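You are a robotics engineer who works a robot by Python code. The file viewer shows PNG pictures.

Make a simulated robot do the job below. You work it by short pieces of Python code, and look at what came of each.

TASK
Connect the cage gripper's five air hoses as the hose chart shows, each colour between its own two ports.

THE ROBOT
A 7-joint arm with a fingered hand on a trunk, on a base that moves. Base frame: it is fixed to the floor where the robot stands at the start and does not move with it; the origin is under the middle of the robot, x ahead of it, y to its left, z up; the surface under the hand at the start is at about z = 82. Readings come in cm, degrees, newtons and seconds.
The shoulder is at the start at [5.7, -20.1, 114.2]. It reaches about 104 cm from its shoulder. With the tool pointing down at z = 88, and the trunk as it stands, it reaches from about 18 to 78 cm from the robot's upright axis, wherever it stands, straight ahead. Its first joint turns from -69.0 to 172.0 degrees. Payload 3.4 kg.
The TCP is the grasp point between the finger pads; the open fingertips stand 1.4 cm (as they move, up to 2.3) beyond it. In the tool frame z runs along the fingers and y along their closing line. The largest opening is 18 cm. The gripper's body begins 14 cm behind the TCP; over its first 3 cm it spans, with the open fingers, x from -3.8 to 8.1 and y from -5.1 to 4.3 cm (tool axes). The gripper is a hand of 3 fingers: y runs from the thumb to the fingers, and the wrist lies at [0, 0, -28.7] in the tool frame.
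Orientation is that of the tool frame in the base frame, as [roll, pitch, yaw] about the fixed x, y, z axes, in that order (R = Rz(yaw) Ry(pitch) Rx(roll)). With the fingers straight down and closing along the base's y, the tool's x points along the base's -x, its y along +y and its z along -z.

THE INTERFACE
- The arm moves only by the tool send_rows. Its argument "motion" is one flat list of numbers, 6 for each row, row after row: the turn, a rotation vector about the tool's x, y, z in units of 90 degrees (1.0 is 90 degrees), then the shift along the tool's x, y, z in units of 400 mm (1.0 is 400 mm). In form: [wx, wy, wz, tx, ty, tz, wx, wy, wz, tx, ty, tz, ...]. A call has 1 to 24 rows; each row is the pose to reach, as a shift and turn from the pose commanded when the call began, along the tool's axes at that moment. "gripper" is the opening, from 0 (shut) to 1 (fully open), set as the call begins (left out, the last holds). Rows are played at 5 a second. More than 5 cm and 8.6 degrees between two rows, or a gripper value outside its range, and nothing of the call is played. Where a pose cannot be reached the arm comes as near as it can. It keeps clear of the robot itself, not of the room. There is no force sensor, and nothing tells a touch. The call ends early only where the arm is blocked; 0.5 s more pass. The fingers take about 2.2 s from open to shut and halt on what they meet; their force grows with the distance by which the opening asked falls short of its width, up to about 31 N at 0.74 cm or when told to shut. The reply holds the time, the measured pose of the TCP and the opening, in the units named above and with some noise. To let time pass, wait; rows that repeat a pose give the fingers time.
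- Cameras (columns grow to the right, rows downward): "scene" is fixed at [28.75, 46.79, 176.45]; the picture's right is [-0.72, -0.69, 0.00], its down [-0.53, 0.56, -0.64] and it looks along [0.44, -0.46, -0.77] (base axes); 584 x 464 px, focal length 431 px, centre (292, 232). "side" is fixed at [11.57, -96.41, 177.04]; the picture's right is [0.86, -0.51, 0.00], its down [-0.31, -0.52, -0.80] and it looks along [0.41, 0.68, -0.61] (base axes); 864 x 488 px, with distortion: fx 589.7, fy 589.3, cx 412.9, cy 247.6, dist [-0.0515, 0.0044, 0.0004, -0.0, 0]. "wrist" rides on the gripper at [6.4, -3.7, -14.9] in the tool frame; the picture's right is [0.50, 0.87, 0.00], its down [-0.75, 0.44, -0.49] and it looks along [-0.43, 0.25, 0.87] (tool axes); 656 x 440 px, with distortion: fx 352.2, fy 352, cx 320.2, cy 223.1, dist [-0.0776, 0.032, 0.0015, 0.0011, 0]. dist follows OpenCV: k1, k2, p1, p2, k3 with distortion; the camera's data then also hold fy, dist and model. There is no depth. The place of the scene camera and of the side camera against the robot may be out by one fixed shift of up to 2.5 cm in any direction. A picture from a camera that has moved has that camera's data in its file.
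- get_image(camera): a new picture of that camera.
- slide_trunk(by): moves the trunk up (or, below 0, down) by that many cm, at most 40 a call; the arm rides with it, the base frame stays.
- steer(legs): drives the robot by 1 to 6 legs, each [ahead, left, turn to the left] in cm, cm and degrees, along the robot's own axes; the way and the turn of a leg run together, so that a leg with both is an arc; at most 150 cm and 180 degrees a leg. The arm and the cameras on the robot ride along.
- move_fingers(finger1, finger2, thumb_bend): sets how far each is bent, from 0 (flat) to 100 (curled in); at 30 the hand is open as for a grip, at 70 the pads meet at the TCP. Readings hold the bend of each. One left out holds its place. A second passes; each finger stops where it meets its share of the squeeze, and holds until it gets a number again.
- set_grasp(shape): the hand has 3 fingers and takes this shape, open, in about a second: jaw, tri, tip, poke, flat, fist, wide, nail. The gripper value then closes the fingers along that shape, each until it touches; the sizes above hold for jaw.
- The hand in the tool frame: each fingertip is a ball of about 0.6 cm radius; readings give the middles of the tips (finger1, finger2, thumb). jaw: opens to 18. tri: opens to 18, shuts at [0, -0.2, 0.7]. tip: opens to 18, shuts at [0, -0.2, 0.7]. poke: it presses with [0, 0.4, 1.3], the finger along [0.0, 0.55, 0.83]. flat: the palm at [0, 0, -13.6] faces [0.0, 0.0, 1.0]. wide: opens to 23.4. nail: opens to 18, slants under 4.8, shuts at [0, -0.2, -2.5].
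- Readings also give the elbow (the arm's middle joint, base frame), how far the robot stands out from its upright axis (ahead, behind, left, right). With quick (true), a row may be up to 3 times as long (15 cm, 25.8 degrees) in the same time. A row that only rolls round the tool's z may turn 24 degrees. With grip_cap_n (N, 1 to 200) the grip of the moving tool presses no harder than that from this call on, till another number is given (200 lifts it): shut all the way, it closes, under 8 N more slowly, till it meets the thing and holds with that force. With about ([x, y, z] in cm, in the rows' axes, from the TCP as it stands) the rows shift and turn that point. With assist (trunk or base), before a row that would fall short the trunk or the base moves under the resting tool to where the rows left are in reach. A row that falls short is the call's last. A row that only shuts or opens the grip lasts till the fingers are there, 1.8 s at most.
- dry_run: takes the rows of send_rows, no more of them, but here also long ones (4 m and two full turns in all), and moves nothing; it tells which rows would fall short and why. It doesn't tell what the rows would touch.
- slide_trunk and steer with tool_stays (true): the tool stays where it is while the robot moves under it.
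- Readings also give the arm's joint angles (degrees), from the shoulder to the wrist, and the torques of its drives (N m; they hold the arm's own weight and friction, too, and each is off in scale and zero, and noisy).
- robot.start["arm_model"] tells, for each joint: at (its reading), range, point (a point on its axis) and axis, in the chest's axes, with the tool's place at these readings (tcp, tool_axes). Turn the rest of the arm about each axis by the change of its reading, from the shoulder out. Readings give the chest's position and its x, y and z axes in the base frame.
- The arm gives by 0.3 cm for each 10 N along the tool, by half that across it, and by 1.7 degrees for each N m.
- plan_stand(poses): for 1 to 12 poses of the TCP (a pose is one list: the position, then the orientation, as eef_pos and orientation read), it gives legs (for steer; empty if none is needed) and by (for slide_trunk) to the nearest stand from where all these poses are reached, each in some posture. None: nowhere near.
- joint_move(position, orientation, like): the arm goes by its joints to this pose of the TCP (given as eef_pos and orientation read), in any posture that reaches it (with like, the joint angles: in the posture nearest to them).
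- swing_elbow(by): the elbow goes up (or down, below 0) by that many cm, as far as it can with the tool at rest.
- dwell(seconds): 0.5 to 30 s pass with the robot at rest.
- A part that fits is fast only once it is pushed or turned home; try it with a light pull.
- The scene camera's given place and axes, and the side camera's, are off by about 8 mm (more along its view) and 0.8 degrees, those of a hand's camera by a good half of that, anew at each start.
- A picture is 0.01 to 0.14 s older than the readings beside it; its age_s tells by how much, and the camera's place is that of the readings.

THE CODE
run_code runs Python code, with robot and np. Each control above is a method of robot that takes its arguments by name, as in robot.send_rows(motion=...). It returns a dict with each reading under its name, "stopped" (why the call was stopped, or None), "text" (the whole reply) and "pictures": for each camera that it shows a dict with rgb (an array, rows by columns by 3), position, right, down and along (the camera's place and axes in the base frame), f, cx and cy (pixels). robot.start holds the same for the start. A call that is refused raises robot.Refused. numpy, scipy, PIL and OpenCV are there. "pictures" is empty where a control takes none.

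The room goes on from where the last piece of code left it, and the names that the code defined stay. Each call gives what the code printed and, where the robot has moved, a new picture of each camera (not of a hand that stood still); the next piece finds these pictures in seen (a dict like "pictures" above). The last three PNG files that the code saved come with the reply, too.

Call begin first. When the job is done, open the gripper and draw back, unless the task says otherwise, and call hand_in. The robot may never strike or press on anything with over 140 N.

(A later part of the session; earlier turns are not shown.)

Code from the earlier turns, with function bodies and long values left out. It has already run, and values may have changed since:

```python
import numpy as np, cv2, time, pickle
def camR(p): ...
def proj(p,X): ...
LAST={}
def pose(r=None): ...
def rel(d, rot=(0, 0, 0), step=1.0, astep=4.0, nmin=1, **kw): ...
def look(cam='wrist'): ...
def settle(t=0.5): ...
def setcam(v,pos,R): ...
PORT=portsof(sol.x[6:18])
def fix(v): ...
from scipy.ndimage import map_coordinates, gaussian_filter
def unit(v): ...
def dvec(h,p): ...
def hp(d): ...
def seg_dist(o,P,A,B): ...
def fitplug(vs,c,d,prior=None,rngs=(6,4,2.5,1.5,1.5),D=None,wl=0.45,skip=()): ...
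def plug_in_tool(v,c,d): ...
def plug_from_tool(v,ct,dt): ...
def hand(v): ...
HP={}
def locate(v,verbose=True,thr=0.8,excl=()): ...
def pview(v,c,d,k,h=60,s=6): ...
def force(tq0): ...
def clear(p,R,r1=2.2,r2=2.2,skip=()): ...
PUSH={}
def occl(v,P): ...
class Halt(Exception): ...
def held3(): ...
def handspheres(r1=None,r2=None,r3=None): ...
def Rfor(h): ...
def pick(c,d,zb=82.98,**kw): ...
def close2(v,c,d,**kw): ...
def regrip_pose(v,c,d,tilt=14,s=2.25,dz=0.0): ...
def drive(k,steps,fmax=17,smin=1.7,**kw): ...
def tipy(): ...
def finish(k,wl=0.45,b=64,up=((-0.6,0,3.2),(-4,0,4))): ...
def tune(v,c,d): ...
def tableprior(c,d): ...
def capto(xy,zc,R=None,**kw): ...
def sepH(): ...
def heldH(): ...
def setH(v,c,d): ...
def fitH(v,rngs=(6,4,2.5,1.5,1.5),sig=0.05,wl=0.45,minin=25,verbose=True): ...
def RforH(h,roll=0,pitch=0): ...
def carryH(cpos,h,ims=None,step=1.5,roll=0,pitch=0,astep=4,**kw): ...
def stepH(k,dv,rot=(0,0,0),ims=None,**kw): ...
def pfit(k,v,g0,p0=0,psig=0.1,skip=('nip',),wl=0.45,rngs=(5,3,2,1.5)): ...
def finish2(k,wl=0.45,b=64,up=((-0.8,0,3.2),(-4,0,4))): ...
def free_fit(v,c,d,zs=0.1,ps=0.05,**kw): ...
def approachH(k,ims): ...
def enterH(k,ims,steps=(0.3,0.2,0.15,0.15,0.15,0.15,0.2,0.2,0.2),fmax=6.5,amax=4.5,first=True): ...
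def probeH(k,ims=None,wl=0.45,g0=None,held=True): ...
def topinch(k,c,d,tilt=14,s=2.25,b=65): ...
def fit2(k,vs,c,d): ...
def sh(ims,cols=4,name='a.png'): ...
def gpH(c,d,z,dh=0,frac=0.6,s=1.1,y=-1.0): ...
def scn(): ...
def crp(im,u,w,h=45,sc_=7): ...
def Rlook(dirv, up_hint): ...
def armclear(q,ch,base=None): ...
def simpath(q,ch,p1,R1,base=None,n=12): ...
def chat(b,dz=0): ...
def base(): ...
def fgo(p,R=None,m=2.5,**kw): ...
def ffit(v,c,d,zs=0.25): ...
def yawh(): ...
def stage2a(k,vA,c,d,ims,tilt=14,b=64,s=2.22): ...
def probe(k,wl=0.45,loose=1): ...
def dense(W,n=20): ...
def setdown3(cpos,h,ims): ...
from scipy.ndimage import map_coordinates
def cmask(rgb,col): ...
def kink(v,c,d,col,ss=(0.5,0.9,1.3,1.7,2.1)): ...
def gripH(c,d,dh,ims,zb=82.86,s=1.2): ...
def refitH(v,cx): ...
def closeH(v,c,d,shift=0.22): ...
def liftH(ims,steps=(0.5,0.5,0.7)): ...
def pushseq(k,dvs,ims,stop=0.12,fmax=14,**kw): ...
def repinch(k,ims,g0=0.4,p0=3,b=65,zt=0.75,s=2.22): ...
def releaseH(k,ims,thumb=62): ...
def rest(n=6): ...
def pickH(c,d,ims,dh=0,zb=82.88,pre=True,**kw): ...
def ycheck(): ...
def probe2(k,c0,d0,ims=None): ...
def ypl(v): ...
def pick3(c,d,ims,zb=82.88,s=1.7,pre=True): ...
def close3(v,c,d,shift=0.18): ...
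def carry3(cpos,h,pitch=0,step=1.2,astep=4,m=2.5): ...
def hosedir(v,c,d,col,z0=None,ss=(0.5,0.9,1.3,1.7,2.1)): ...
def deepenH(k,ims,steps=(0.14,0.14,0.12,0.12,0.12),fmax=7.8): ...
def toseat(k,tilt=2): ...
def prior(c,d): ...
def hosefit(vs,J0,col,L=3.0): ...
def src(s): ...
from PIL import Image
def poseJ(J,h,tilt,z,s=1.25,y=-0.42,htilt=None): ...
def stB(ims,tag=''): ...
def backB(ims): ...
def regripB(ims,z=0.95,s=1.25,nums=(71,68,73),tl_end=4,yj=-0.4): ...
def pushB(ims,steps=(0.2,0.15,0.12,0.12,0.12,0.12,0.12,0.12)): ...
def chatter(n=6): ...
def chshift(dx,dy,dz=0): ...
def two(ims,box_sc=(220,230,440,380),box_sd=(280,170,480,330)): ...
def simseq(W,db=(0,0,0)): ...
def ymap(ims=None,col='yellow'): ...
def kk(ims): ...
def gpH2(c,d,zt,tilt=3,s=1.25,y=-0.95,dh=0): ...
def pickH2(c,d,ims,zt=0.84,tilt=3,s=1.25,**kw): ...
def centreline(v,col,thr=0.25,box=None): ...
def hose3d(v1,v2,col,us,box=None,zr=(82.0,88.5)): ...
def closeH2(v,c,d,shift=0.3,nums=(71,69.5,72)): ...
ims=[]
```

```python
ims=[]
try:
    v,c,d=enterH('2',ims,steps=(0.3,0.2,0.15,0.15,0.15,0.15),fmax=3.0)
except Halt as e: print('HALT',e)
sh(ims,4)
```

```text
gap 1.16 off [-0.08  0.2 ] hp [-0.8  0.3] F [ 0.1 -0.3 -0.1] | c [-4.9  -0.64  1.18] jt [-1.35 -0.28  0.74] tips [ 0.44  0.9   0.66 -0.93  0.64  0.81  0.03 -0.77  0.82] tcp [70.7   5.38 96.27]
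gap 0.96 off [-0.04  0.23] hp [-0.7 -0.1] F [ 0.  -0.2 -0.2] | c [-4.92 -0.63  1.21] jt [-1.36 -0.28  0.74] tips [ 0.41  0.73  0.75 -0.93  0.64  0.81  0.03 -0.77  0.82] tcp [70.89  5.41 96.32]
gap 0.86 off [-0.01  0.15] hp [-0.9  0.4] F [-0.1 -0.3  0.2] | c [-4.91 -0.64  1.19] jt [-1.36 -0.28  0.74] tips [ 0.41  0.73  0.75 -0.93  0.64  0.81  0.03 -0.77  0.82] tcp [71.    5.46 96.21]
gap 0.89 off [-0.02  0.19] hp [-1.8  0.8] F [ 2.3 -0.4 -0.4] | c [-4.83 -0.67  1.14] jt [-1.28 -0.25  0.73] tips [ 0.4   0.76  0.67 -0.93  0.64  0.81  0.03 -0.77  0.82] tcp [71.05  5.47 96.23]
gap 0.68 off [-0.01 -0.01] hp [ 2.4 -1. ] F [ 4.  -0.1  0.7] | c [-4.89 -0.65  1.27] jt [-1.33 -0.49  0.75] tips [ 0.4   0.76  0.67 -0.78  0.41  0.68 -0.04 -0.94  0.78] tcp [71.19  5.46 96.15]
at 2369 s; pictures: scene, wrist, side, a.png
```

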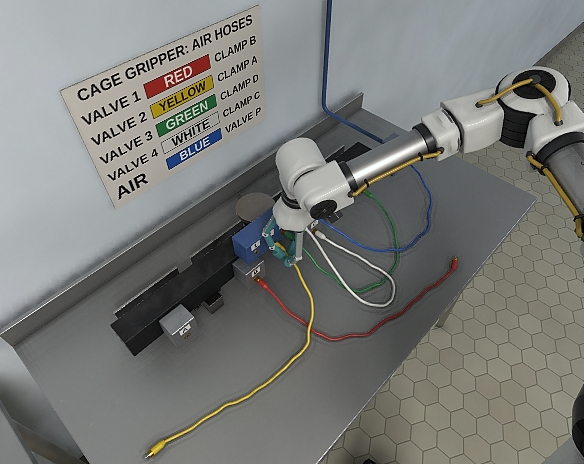

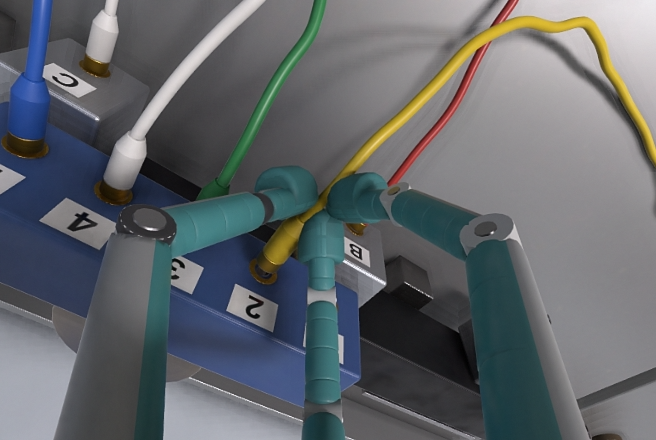

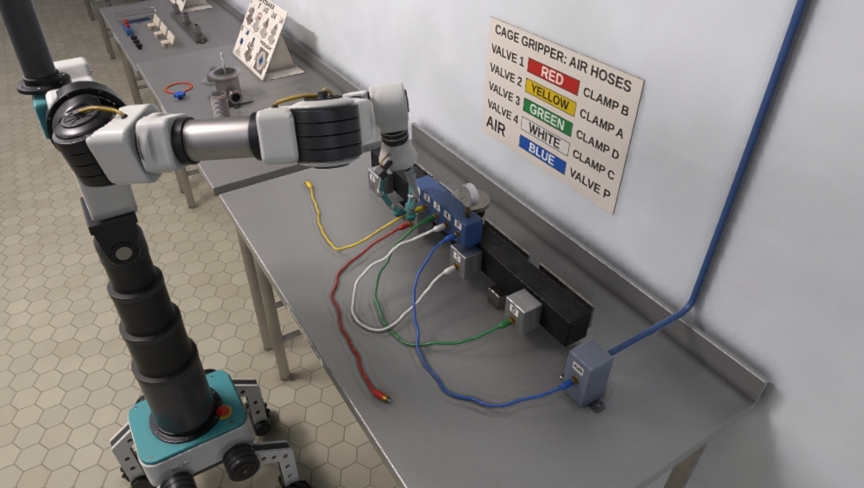

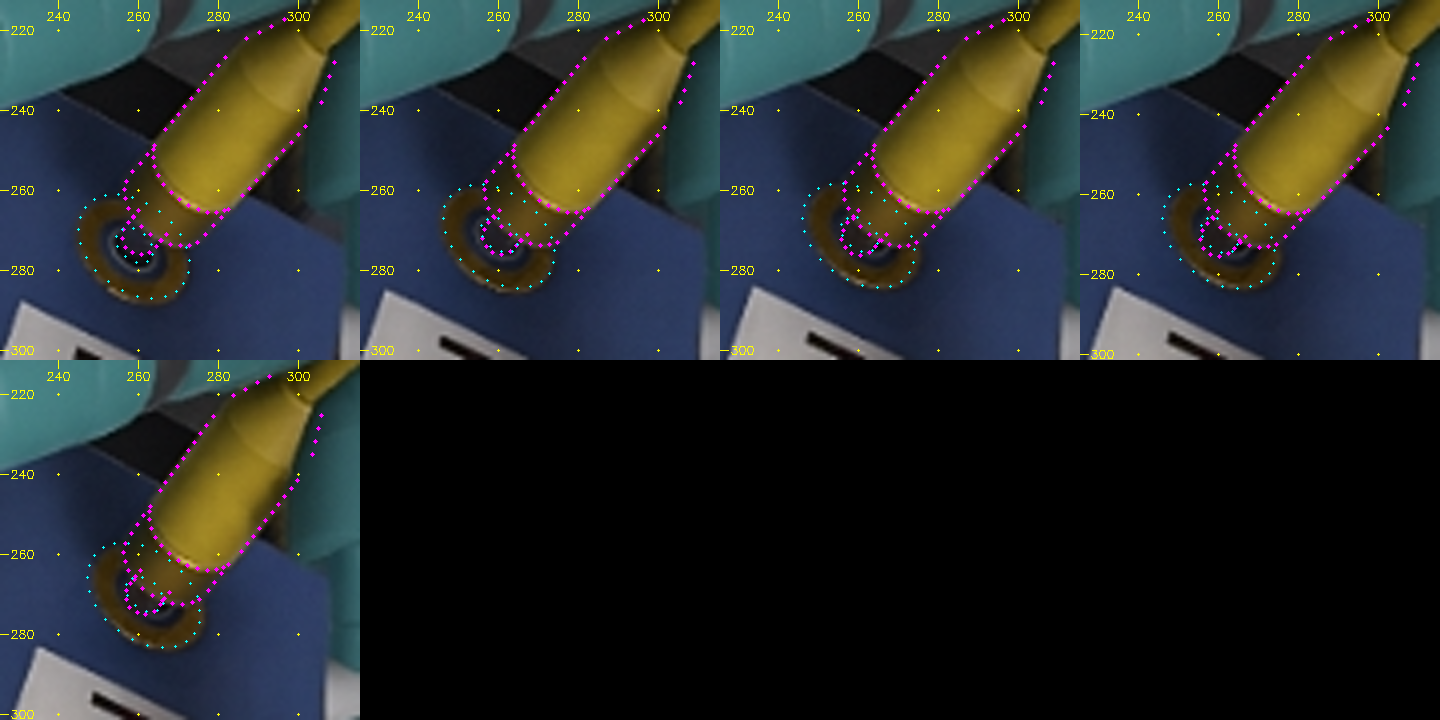

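```python
def segview(v,c,d,col='yellow'):
    J=c-3.6*d; im=cv2.resize(np.ascontiguousarray(v['rgb'][130:290,240:400]),None,fx=6,fy=6,interpolation=cv2.INTER_CUBIC)
    for s in np.arange(0,4.1,0.5):
        u=np.ravel(proj(v,J-d*s))[:2]; cv2.circle(im,(int((u[0]-240+0.5)*6),int((u[1]-130+0.5)*6)),3,(255,0,255),-1)
        u=np.ravel(proj(v,J-dvec(hp(d)[0],hp(d)[1]+12)*s))[:2]; cv2.circle(im,(int((u[0]-240+0.5)*6),int((u[1]-130+0.5)*6)),3,(0,255,255),-1)
        u=np.ravel(proj(v,J-dvec(hp(d)[0]-12,hp(d)[1])*s))[:2]; cv2.circle(im,(int((u[0]-240+0.5)*6),int((u[1]-130+0.5)*6)),3,(255,255,255),-1)
    return im
Image.fromarray(segview(v,c,d)).save('a.png')
hosedir(v,c,d,'yellow',ss=(0.3,0.6,0.9,1.2,1.5))
```

```text
kink -13.2 [0.09 0.17 0.27 0.36 0.35]
at 2369 s; pictures: a.png
```

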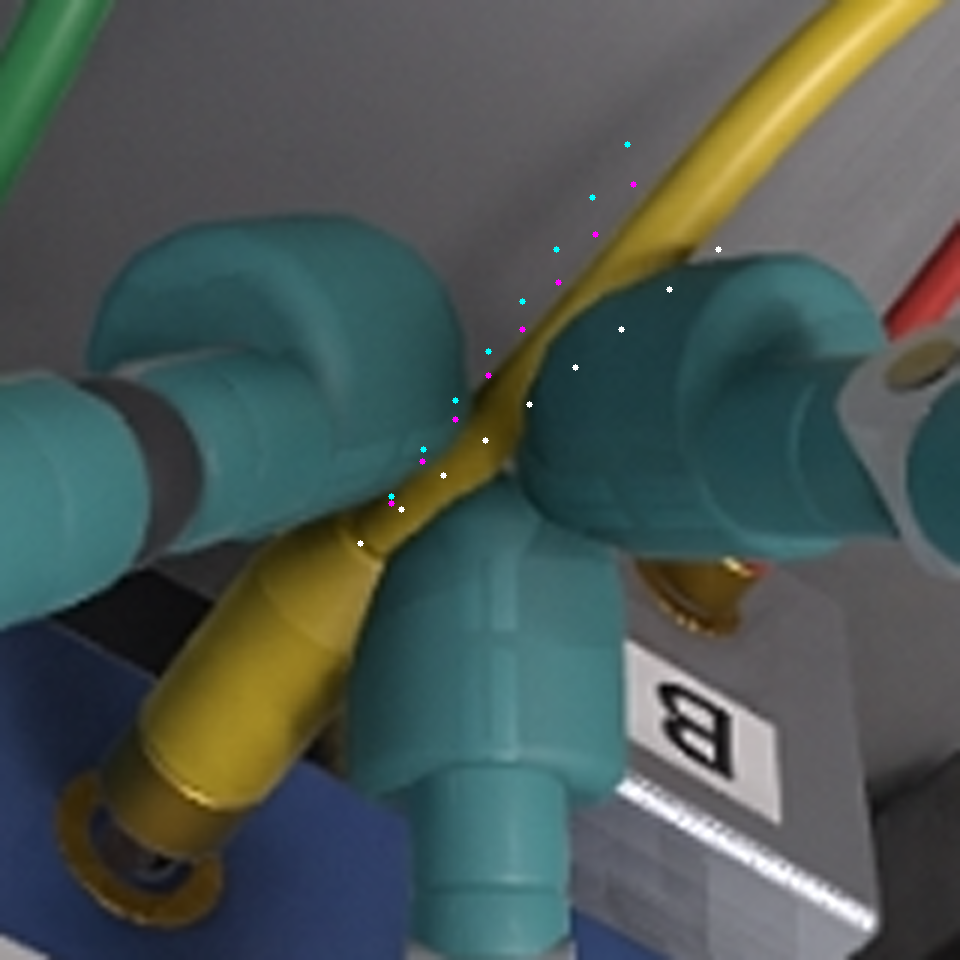

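```python
def deepen2(k,ims,steps,fmax=8.2,gain=0.7):
    Fp=PUSH['F']; h=PUSH.get('hp',np.zeros(2))
    for dx in steps:
        dy=np.clip(np.radians(h[0]+0.5)*4.0*gain,-0.15,0.2); dz=np.clip(np.radians(h[1])*4.0*0.4,-0.08,0.08)
        rel([dx,dy,dz],step=0.25); settle(); v,c,d=probeH(k,ims); h=hp(d); PUSH['hp']=h
        if PUSH['F']>fmax or (PUSH['F']<Fp-0.6 and dx>0.05) or np.abs(h).max()>4.5 or not heldH(): break
        Fp=PUSH['F']
    return v,c,d
ims=[]
try:
    PUSH['hp']=hp(d)
    v,c,d=deepen2('2',ims,(0.03,0.12,0.12))
except Halt as e: print('HALT',e)
sh(ims,4)
```

```text
gap 0.70 off [-0.04 -0.  ] hp [-1.8  0.5] inl 31 35 F [ 4.6 -0.4  0.4] | c [-4.85 -0.74  1.19] jt [-1.3  -0.32  0.76] tips [ 0.4   0.79  0.76 -0.79  0.58  0.7  -0.04 -0.94  0.78] sep 1.62 tcp [71.21  5.52 96.08]
gap 0.70 off [-0.02  0.01] hp [-0.3 -0.5] inl 31 35 F [ 5.8 -0.6  0.5] | c [-4.85 -0.64  1.25] jt [-1.3  -0.31  0.76] tips [ 0.4   0.79  0.76 -0.71  0.71  0.75 -0.01 -0.8   0.82] sep 1.55 tcp [71.21  5.44 96.16]
gap 0.66 off [-0.13 -0.01] hp [1.9 0.8] inl 29 33 F [ 6.9 -0.   1. ] | c [-4.81 -0.7   1.17] jt [-1.24 -0.51  0.76] tips [ 0.4   0.79  0.76 -0.83  0.39  0.72  0.09 -0.88  0.77] sep 1.47 tcp [71.29  5.39 96.07]
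at 2373 s; pictures: scene, wrist, side, a.png
```

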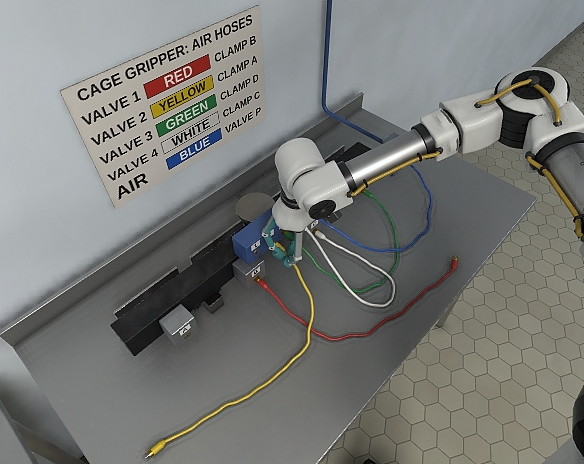

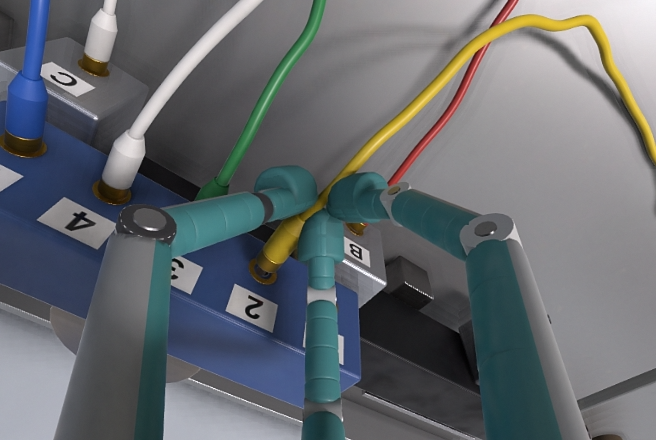

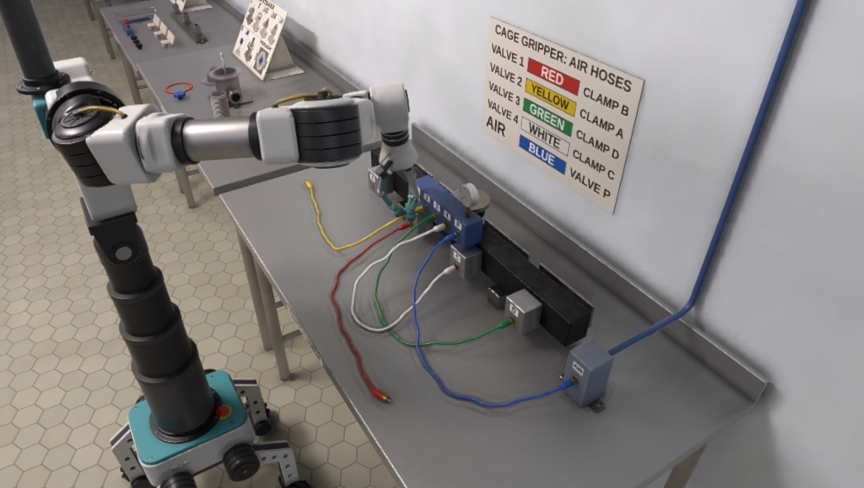

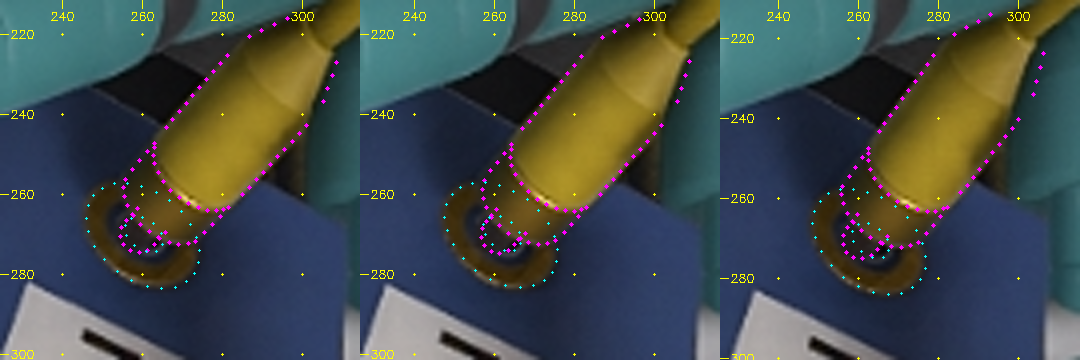

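```python
ims=[]
try:
    v,c,d=deepen2('2',ims,(0.16,0.14),fmax=8.6,gain=0.5)
except Halt as e: print('HALT',e)
sh(ims,4)
```

```text
gap 0.58 off [0.03 0.01] hp [-1.3 -1. ] inl 30 36 F [ 9.6 -0.5  1. ] | c [-4.81 -0.77  1.27] jt [-1.27 -0.37  0.76] tips [ 0.4   0.79  0.76 -0.79  0.64  0.57  0.02 -0.87  0.67] sep 1.58 tcp [71.36  5.62 96.2 ]
at 2375 s; pictures: scene, wrist, side, a.png
```

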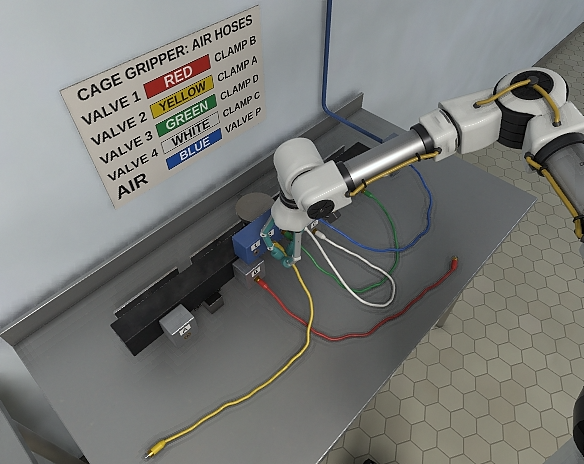

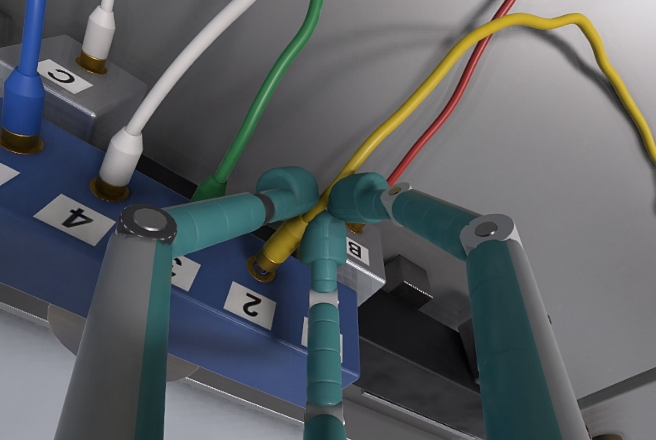

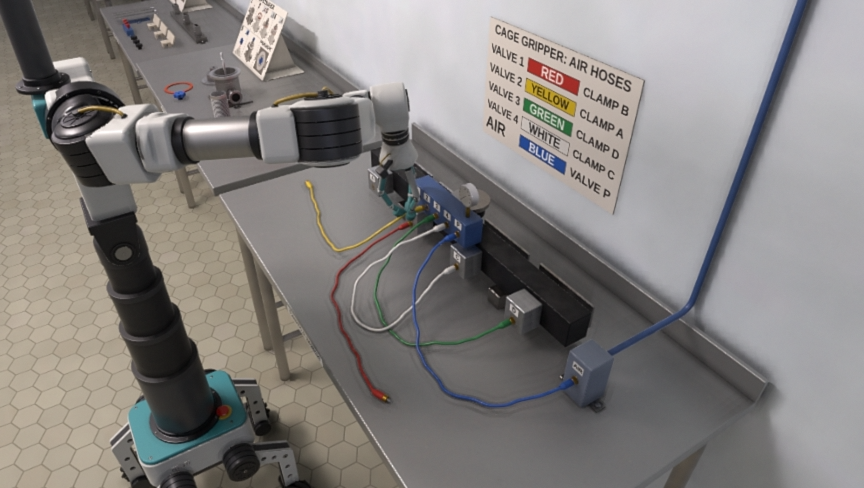

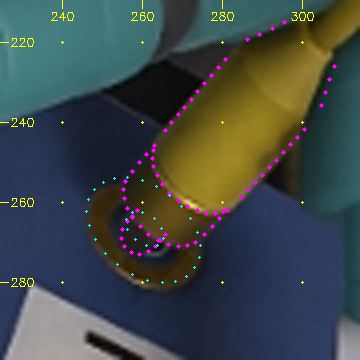

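```python
ims=[]
try:
    rel([0.27,0.0,-0.02],step=0.3); settle(); v,c,d=probeH('2',ims,g0=0.35)
except Halt as e: print('HALT',e)
sh(ims,4)
```

```text
gap 0.72 off [-0.03 -0.04] hp [-5.9  2.8] inl 31 34 F [ 9.  -1.1  1.8] | c [-4.46 -0.77  1.02] jt [-0.93 -0.09  0.76] tips [ 0.68  0.85  0.83 -0.58  0.67  0.64 -0.05 -0.82  0.85] sep 1.58 tcp [71.59  5.6  95.95]
at 2376 s; pictures: scene, wrist, side, a.png
```

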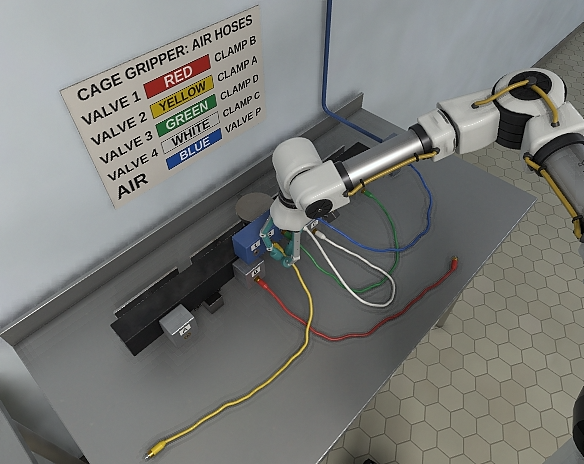

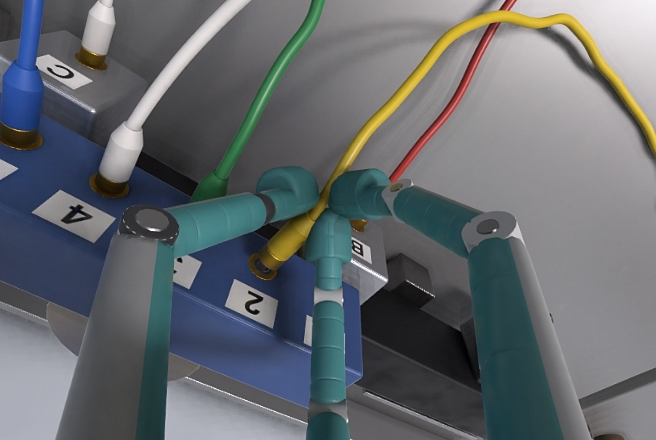

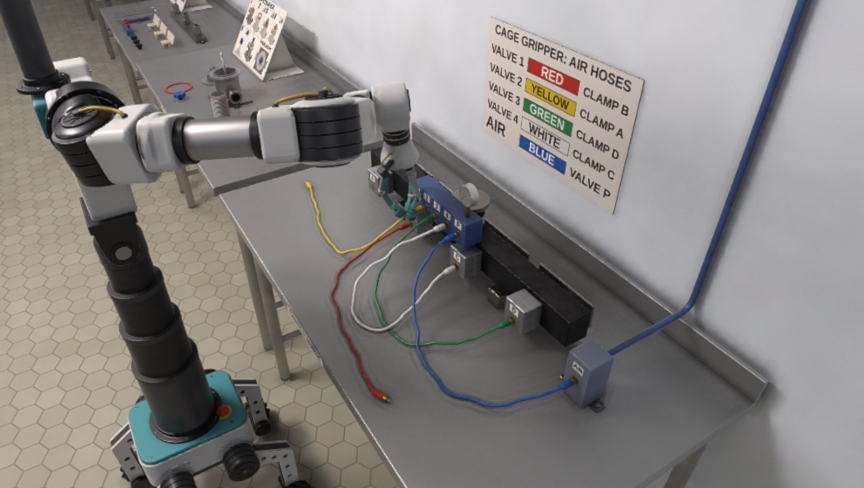

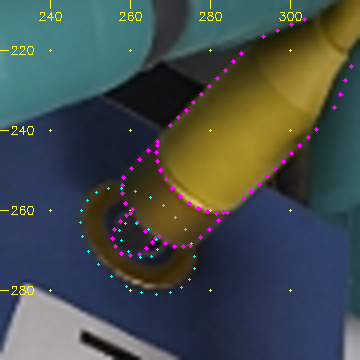

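```python
vs=[fix(look()) for i in range(2)]
im=np.mean([x['rgb'].astype(float) for x in vs],0)
im=np.clip((im/255)**0.7*255*1.15,0,255).astype(np.uint8)
Image.fromarray(cv2.resize(np.ascontiguousarray(im[150:300,230:380]),None,fx=7,fy=7,interpolation=cv2.INTER_CUBIC)).save('a.png')
print(force(PUSH['tq0']),LAST['fingertips'])
```

```text
[ 9.014 -1.123  1.79 ] [[0.68, 0.85, 0.83], [-0.58, 0.67, 0.64], [-0.05, -0.82, 0.85]]
at 2376 s; pictures: a.png
```

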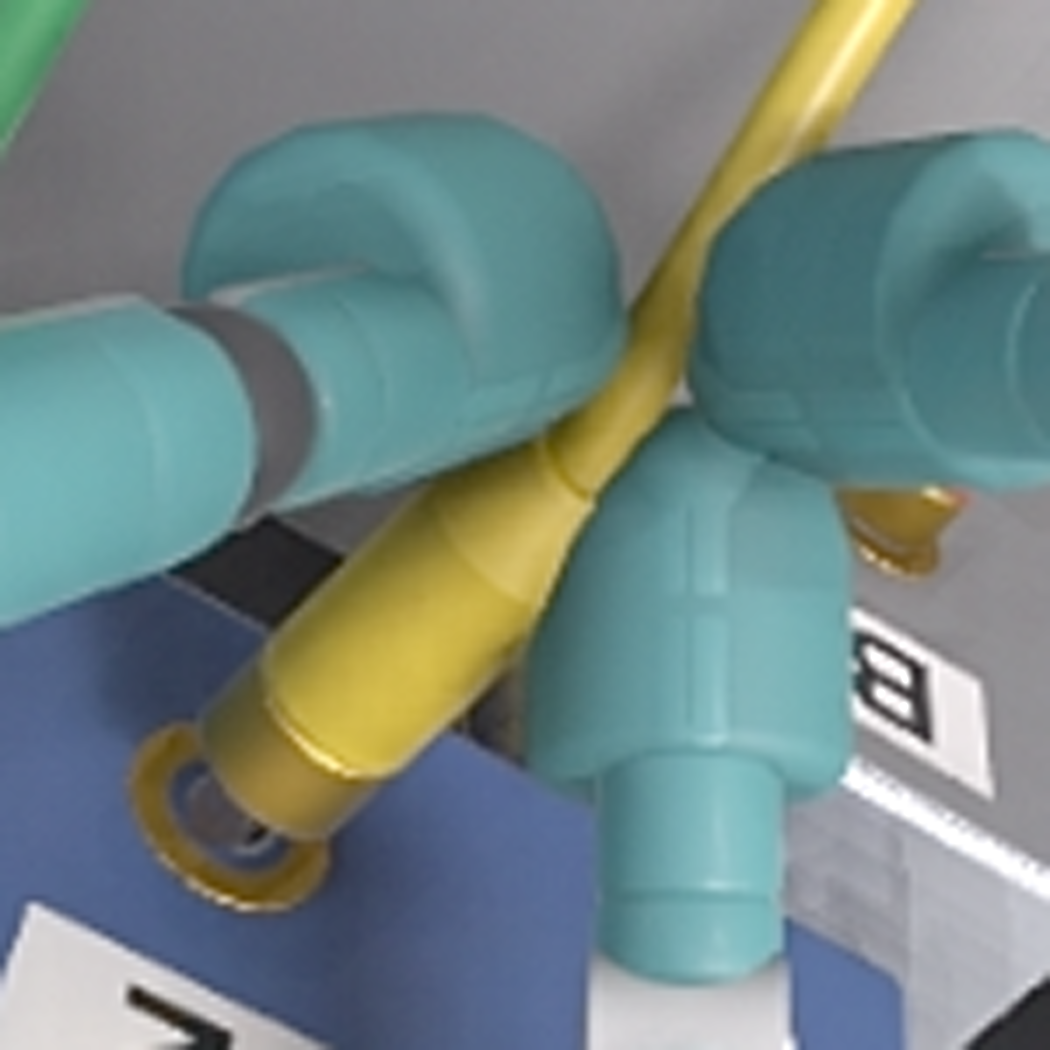

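```python
def ringfix(v,k,c,d,verbose=True):
    # shift the camera so that the port's brass ring fits, using only arcs not hidden by the plug
    rgb=v['rgb'].astype(float); M=(rgb[...,0]-rgb[...,2])/(rgb[...,0]+rgb[...,2]+20); M=gaussian_filter(M,0.5)
    a=np.linspace(0,2*np.pi,72,endpoint=False); E=np.stack([0*a,np.cos(a),np.sin(a)],1); o=np.array(v['position'])
    def vis(P):
        return np.array([seg_dist(o,p[None],c-3.6*d,c)[0]>0.85 for p in P])&~occl(v,P)
    ok=vis(PORT[k]+0.72*E); E=E[ok]
    pr=lambda r:np.array([np.ravel(proj(v,PORT[k]+r*e))[:2] for e in E])
    U={r:pr(r) for r in (0.42,0.62,0.78,1.02)}; best=(-9,)
    for du in np.arange(-4,4.01,0.2):
        for dw in np.arange(-4,4.01,0.2):
            S={r:map_coordinates(M,[u[:,1]+dw,u[:,0]+du],order=1).mean() for r,u in U.items()}
            s=S[0.62]+S[0.78]-S[0.42]-S[1.02]
            if s>best[0]: best=(s,du,dw)
    s,du,dw=best; R=camR(v); z=(PORT[k]-o)@R[:,2]
    if verbose: print('ringfix %.2f px'%s,np.round([du,dw],1),len(E))
    return setcam(v,o-R[:,0]*du*z/v['f']-R[:,1]*dw*z/v['f'],R)
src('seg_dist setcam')
try:
    ims=[]
    for x in vs+[v]:
        v2=ringfix(x,'2',c,d)
        def prior(c_,d_):
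            e=c_+d_*(PORT['2'][0]-c_[0])-PORT['2']; return np.array([e[1]/0.2,e[2]/0.02])
        c2,d2,info=fitplug([v2],c,d,prior,rngs=(4,2.5,1.5,1.5),skip=('nip',)); a,b=plug_in_tool(v2,c2,d2)
        print('gap %.2f'%(PORT['2'][0]-c2[0]),'tipoff',np.round((c2+d2*0.8-PORT['2'])[1:],2),np.round(hp(d2),1),'J',np.round(a-3.6*b,2),info['inl'],info['n']); ims.append(pview(v2,c2,d2,'2',35,7))
    sh(ims,3)
except Exception as e:
    import traceback; traceback.print_exc()
```

```text
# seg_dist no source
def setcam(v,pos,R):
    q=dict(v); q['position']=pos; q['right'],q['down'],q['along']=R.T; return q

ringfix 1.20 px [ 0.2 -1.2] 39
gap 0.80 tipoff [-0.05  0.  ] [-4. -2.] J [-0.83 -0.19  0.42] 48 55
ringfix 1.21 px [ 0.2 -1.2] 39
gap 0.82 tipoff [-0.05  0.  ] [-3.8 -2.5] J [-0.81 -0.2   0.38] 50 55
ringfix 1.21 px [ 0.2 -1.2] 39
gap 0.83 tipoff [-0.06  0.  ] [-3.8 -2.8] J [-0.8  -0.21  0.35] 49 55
at 2376 s; pictures: a.png
```

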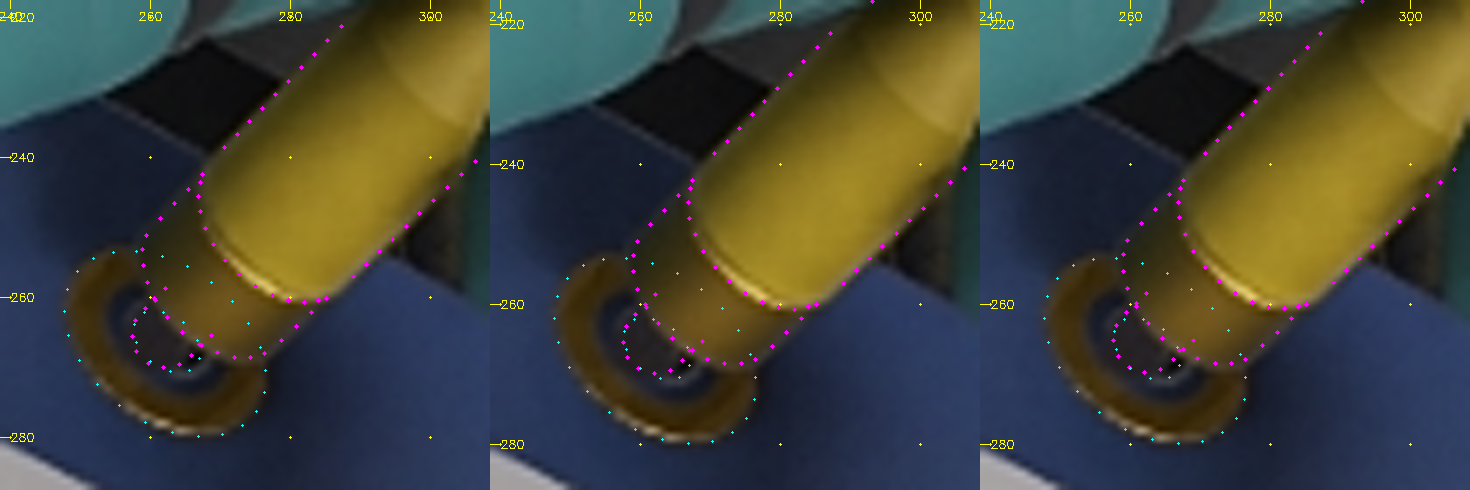

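```python
def probeR(k,ims,c,d,jz=0.8,jsig=0.05,tag=''):
    v=fix(look()); F=force(PUSH['tq0']); v=ringfix(v,k,c,d,verbose=False)
    def prior(c_,d_):
        e=c_+d_*(PORT[k][0]-c_[0])-PORT[k]; a,b=plug_in_tool(v,c_,d_); return np.array([e[1]/0.2,e[2]/0.02,((a-3.6*b)[2]-jz)/jsig])
    c,d,info=fitplug([v],c,d,prior,rngs=(6,4,2.5,1.5,1.5),skip=('nip',)); a,b=plug_in_tool(v,c,d); PUSH.update(F=F[0],gap=PORT[k][0]-c[0],hp=hp(d))
    e=c+d*(PORT[k][0]-c[0])-PORT[k]
    print(tag,'gap %.2f'%PUSH['gap'],'mouth off',np.round(e[1:],2),'hp',np.round(hp(d),1),'F',np.round(F[:3],1),'J',np.round(a-3.6*b,2),'inl',info['inl'],info['n'],'tips',v['tips'].ravel(),'tcp',np.round(hand(v)[0],2))
    u=np.ravel(proj(v,PORT[k]))[:2].round().astype(int); im=np.clip((v['rgb']/255.)**0.7*255*1.15,0,255).astype(np.uint8)
    ims.append(cv2.resize(np.ascontiguousarray(im[u[1]-60:u[1]+22,u[0]-22:u[0]+60]),None,fx=5,fy=5,interpolation=cv2.INTER_CUBIC))
    return v,c,d
ims=[]
try:
    v,c,d=probeR('2',ims,c,d)
    rel([-0.2,-0.08,0.03],step=0.25); settle(); v,c,d=probeR('2',ims,c,d)
    rel([-0.17,-0.12,0.03],step=0.25); settle(); v,c,d=probeR('2',ims,c,d)
except Halt as e: print('HALT',e)
sh(ims,4)
```

```text
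gap 0.67 mouth off [-0.04 -0.01] hp [-5.3  2. ] F [ 9.  -1.1  1.8] J [-0.93 -0.1   0.75] inl 47 54 tips [ 0.68  0.85  0.83 -0.58  0.67  0.64 -0.05 -0.82  0.85] tcp [71.64  5.62 95.99]
 gap 0.71 mouth off [-0.03 -0.  ] hp [-3.3 -0.2] F [ 6.1 -0.7  1.3] J [-1.01 -0.15  0.76] inl 46 55 tips [ 0.47  0.83  0.7  -0.58  0.67  0.64 -0.05 -0.82  0.85] tcp [71.5   5.53 96.16]
 gap 0.71 mouth off [-0.03  0.  ] hp [-1.9  0.7] F [ 4.6 -0.5  1.1] J [-1.03 -0.16  0.77] inl 47 55 tips [ 0.62  0.81  0.81 -0.58  0.67  0.64 -0.05 -0.82  0.85] tcp [71.48  5.43 96.11]
at 2379 s; pictures: scene, wrist, side, a.png
```

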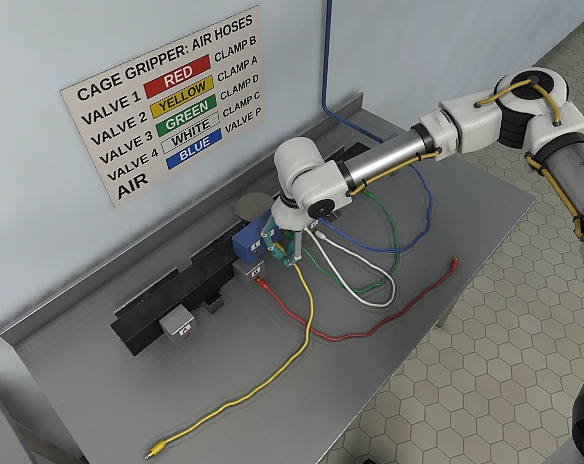

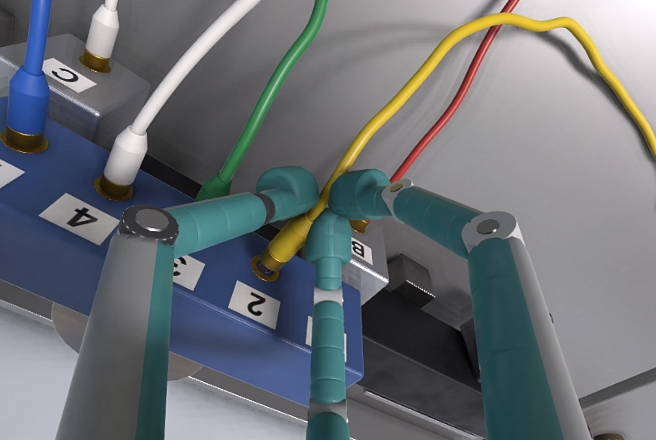

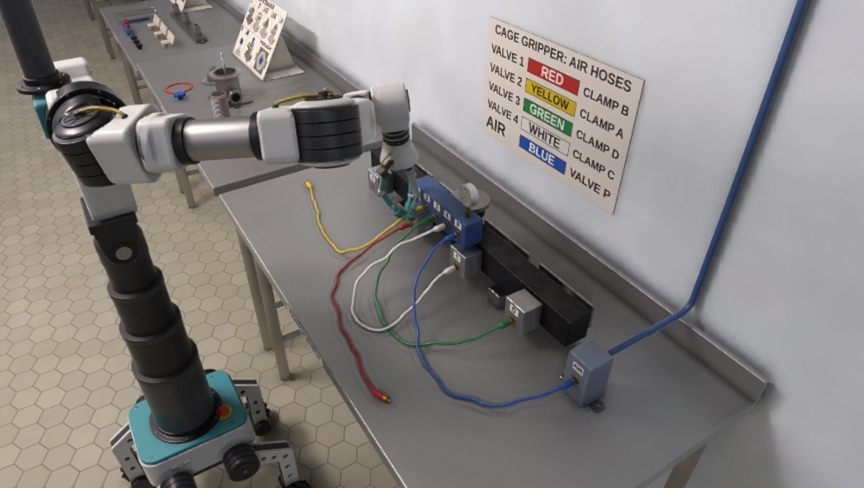

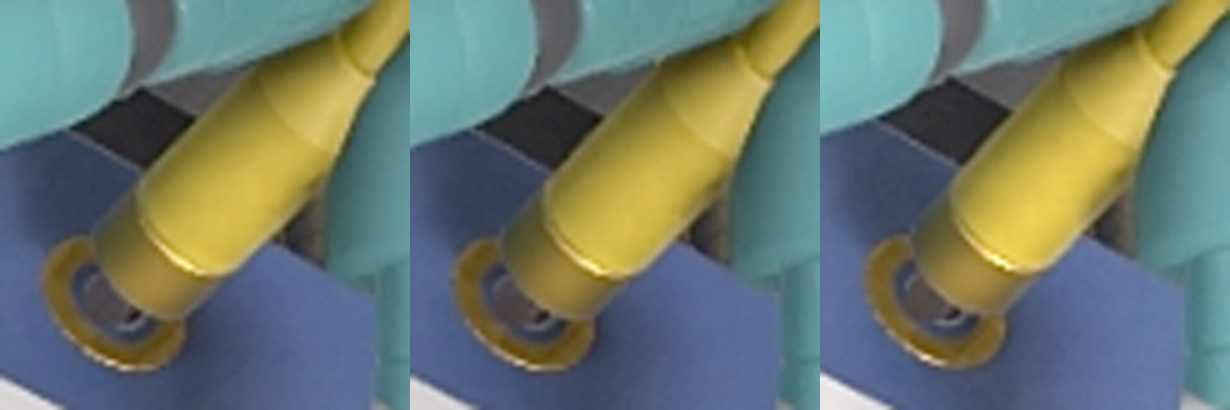

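```python
ims=[]
try:
    for dx in (-0.2,-0.15,-0.15,-0.15):
        rel([dx,-0.03,0.0],step=0.25); settle(); v,c,d=probeR('2',ims,c,d)
        if not heldH() or PUSH['F']<-2.5: break
except Halt as e: print('HALT',e)
sh(ims,4)
```

```text
gap 0.74 mouth off [-0.03  0.  ] hp [-0.1 -0.9] F [ 1.8 -0.5  1. ] J [-1.12 -0.18  0.79] inl 47 54 tips [ 0.62  0.81  0.81 -0.58  0.67  0.64 -0.05 -0.82  0.85] tcp [71.36  5.31 96.24]
 gap 0.25 mouth off [0.42 0.01] hp [ 6.3 -1.8] F [-0.1 -0.1 -0. ] J [-1.69 -0.25  0.8 ] inl 28 50 tips [ 0.62  0.81  0.81 -0.64  0.76  0.65 -0.05 -0.82  0.85] tcp [71.3   5.35 96.23]
 gap 0.37 mouth off [0.44 0.01] hp [ 7.4 -2.9] F [-0.2 -0.2  0.5] J [-1.75 -0.29  0.81] inl 26 50 tips [ 0.62  0.81  0.81 -0.64  0.76  0.65 -0.05 -0.82  0.85] tcp [71.12  5.31 96.31]
 gap 0.50 mouth off [0.41 0.01] hp [ 7.3 -3.2] F [-0.1 -0.1 -0.2] J [-1.78 -0.28  0.8 ] inl 27 50 tips [ 0.62  0.81  0.81 -0.64  0.76  0.65 -0.05 -0.82  0.85] tcp [70.96  5.26 96.33]
at 2383 s; pictures: scene, wrist, side, a.png
```

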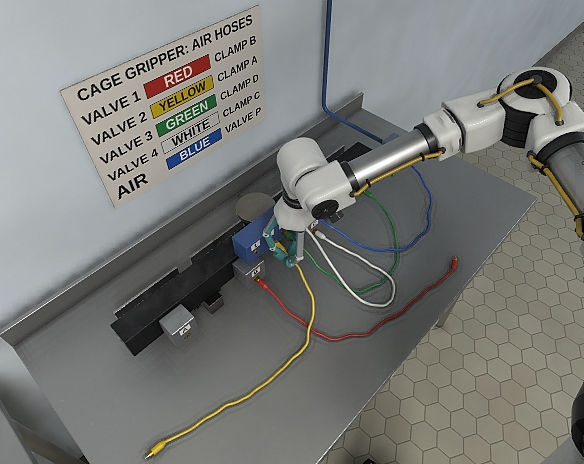

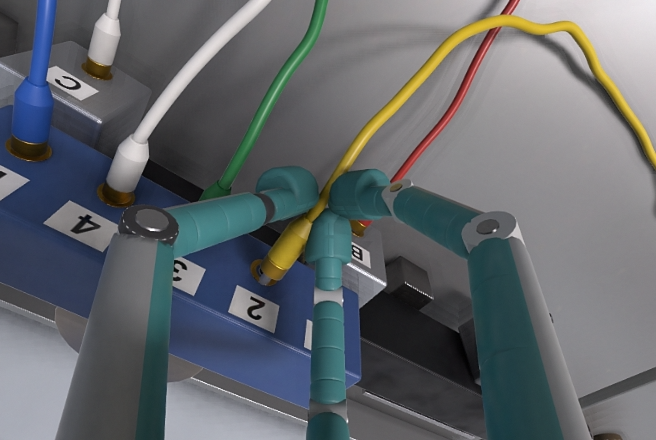

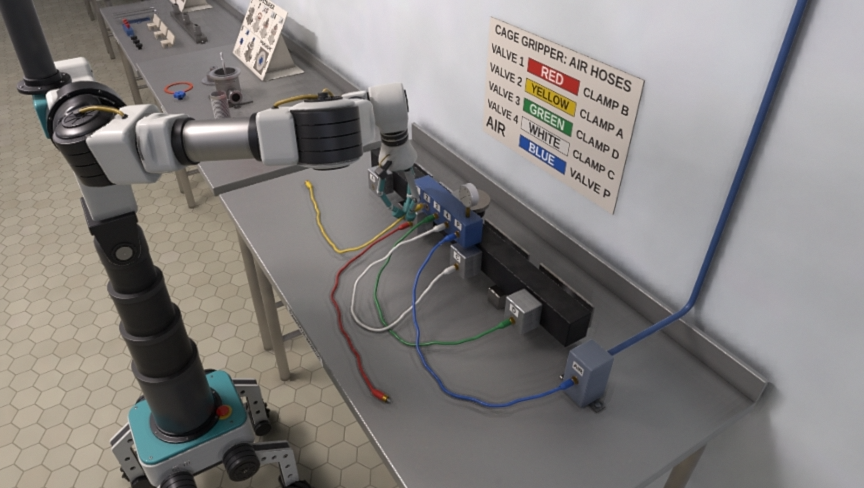

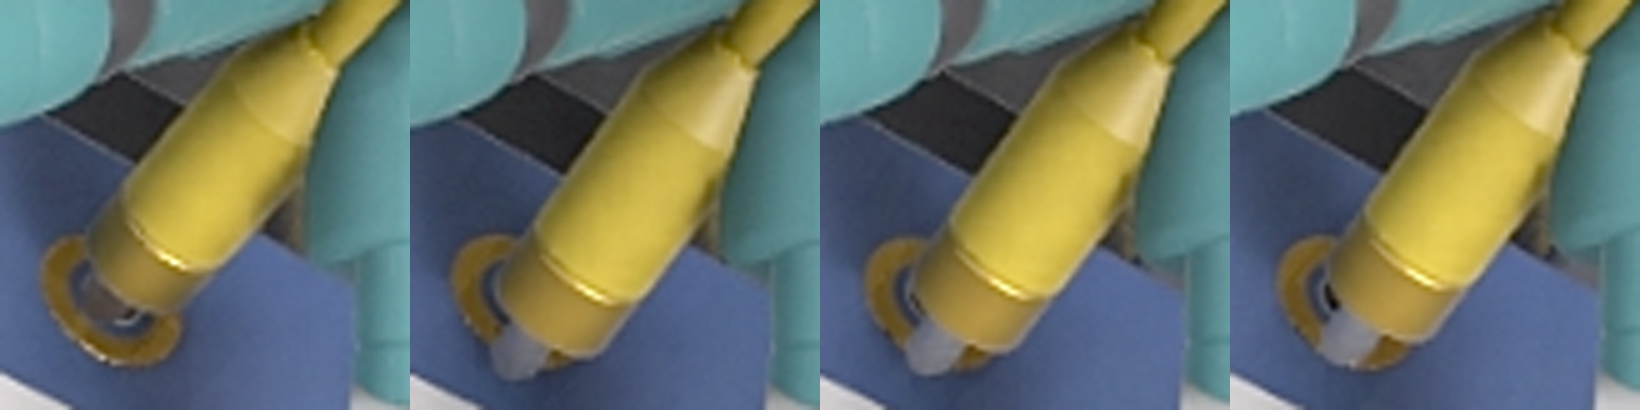

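```python
ims=[]
try:
    rel([-1.0,0,0],step=0.4); rest()
    v=locate(fix(look()))
    HP['ref']=np.array([-1.15,-0.2,0.63])
    best=None
    for yw in (-2,2,5):
        for tl in (0,4,8):
            dt=np.array([-np.cos(np.radians(yw)),np.sin(np.radians(yw)),np.sin(np.radians(tl))]); dt=unit(dt)
            c0,d0=plug_from_tool(v,HP['ref']+3.6*dt,dt)
            def prior(c,d):
                a,b=plug_in_tool(v,c,d); g=a-3.6*b; return np.array([(g[1]-HP['ref'][1])/0.3,(g[2]-HP['ref'][2])/0.05])
            c,d,info=fitplug([v],c0,d0,prior,rngs=(6,4,2.5,1.5,1.5),skip=('nip',)); a,b=plug_in_tool(v,c,d)
            print(yw,tl,np.round(a,2),np.round(a-3.6*b,2),np.round(hp(d),1),info['inl'],info['n'])
            if best is None or info['inl']>best[0]: best=(info['inl'],c,d)
    _,c,d=best; ct,dt=plug_in_tool(v,c,d); HP.update(c=ct,d=dt); ims.append(pview(v,c,d,'2',50,7))
    for sg in (0.05,0.2,1.0):
        c_,d_=fitH(v,sig=sg); HP.update(c=ct,d=dt)
except Halt as e: print('HALT',e)
sh(ims,4)
```

```text
locate [] [0. 0. 0. 0. 0. 0.] res []
-2 0 [-4.6  -0.43  0.39] [-1.01 -0.19  0.6 ] [ 0.9 10.8] 47 53
-2 4 [-4.6  -0.43  0.39] [-1.01 -0.19  0.6 ] [ 0.9 10.8] 47 53
-2 8 [-4.6  -0.43  0.39] [-1.01 -0.19  0.6 ] [ 0.9 10.8] 47 53
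2 0 [-4.6  -0.43  0.39] [-1.01 -0.19  0.6 ] [ 0.9 10.8] 47 53
2 4 [-4.6  -0.43  0.39] [-1.01 -0.19  0.6 ] [ 0.9 10.8] 47 53
2 8 [-4.6  -0.43  0.39] [-1.01 -0.19  0.6 ] [ 0.9 10.8] 47 53
5 0 [-4.6  -0.43  0.39] [-1.01 -0.19  0.6 ] [ 0.9 10.8] 47 53
5 4 [-4.6  -0.43  0.39] [-1.01 -0.19  0.6 ] [ 0.9 10.8] 47 53
5 8 [-4.6  -0.43  0.39] [-1.01 -0.19  0.6 ] [ 0.9 10.8] 47 53
t 2384.7 in hand c [-4.6  -0.43  0.39] jt [-1.01 -0.19  0.6 ] yaw/tilt -3.8 -3.4 | world [74.66  5.27 96.42] hp [ 0.9 10.8] inl 47 53 sep 1.60
t 2384.7 in hand c [-4.42 -0.48  0.19] jt [-0.83 -0.25  0.27] yaw/tilt -3.7 -1.3 | world [74.46  5.2  96.59] hp [1.1 8.8] inl 48 53 sep 1.60
t 2384.7 in hand c [-4.32 -0.51  0.09] jt [-0.73 -0.29  0.05] yaw/tilt -3.4 0.5 | world [74.36  5.17 96.68] hp [1.4 6.9] inl 47 53 sep 1.60
at 2385 s; pictures: scene, wrist, side, a.png
```

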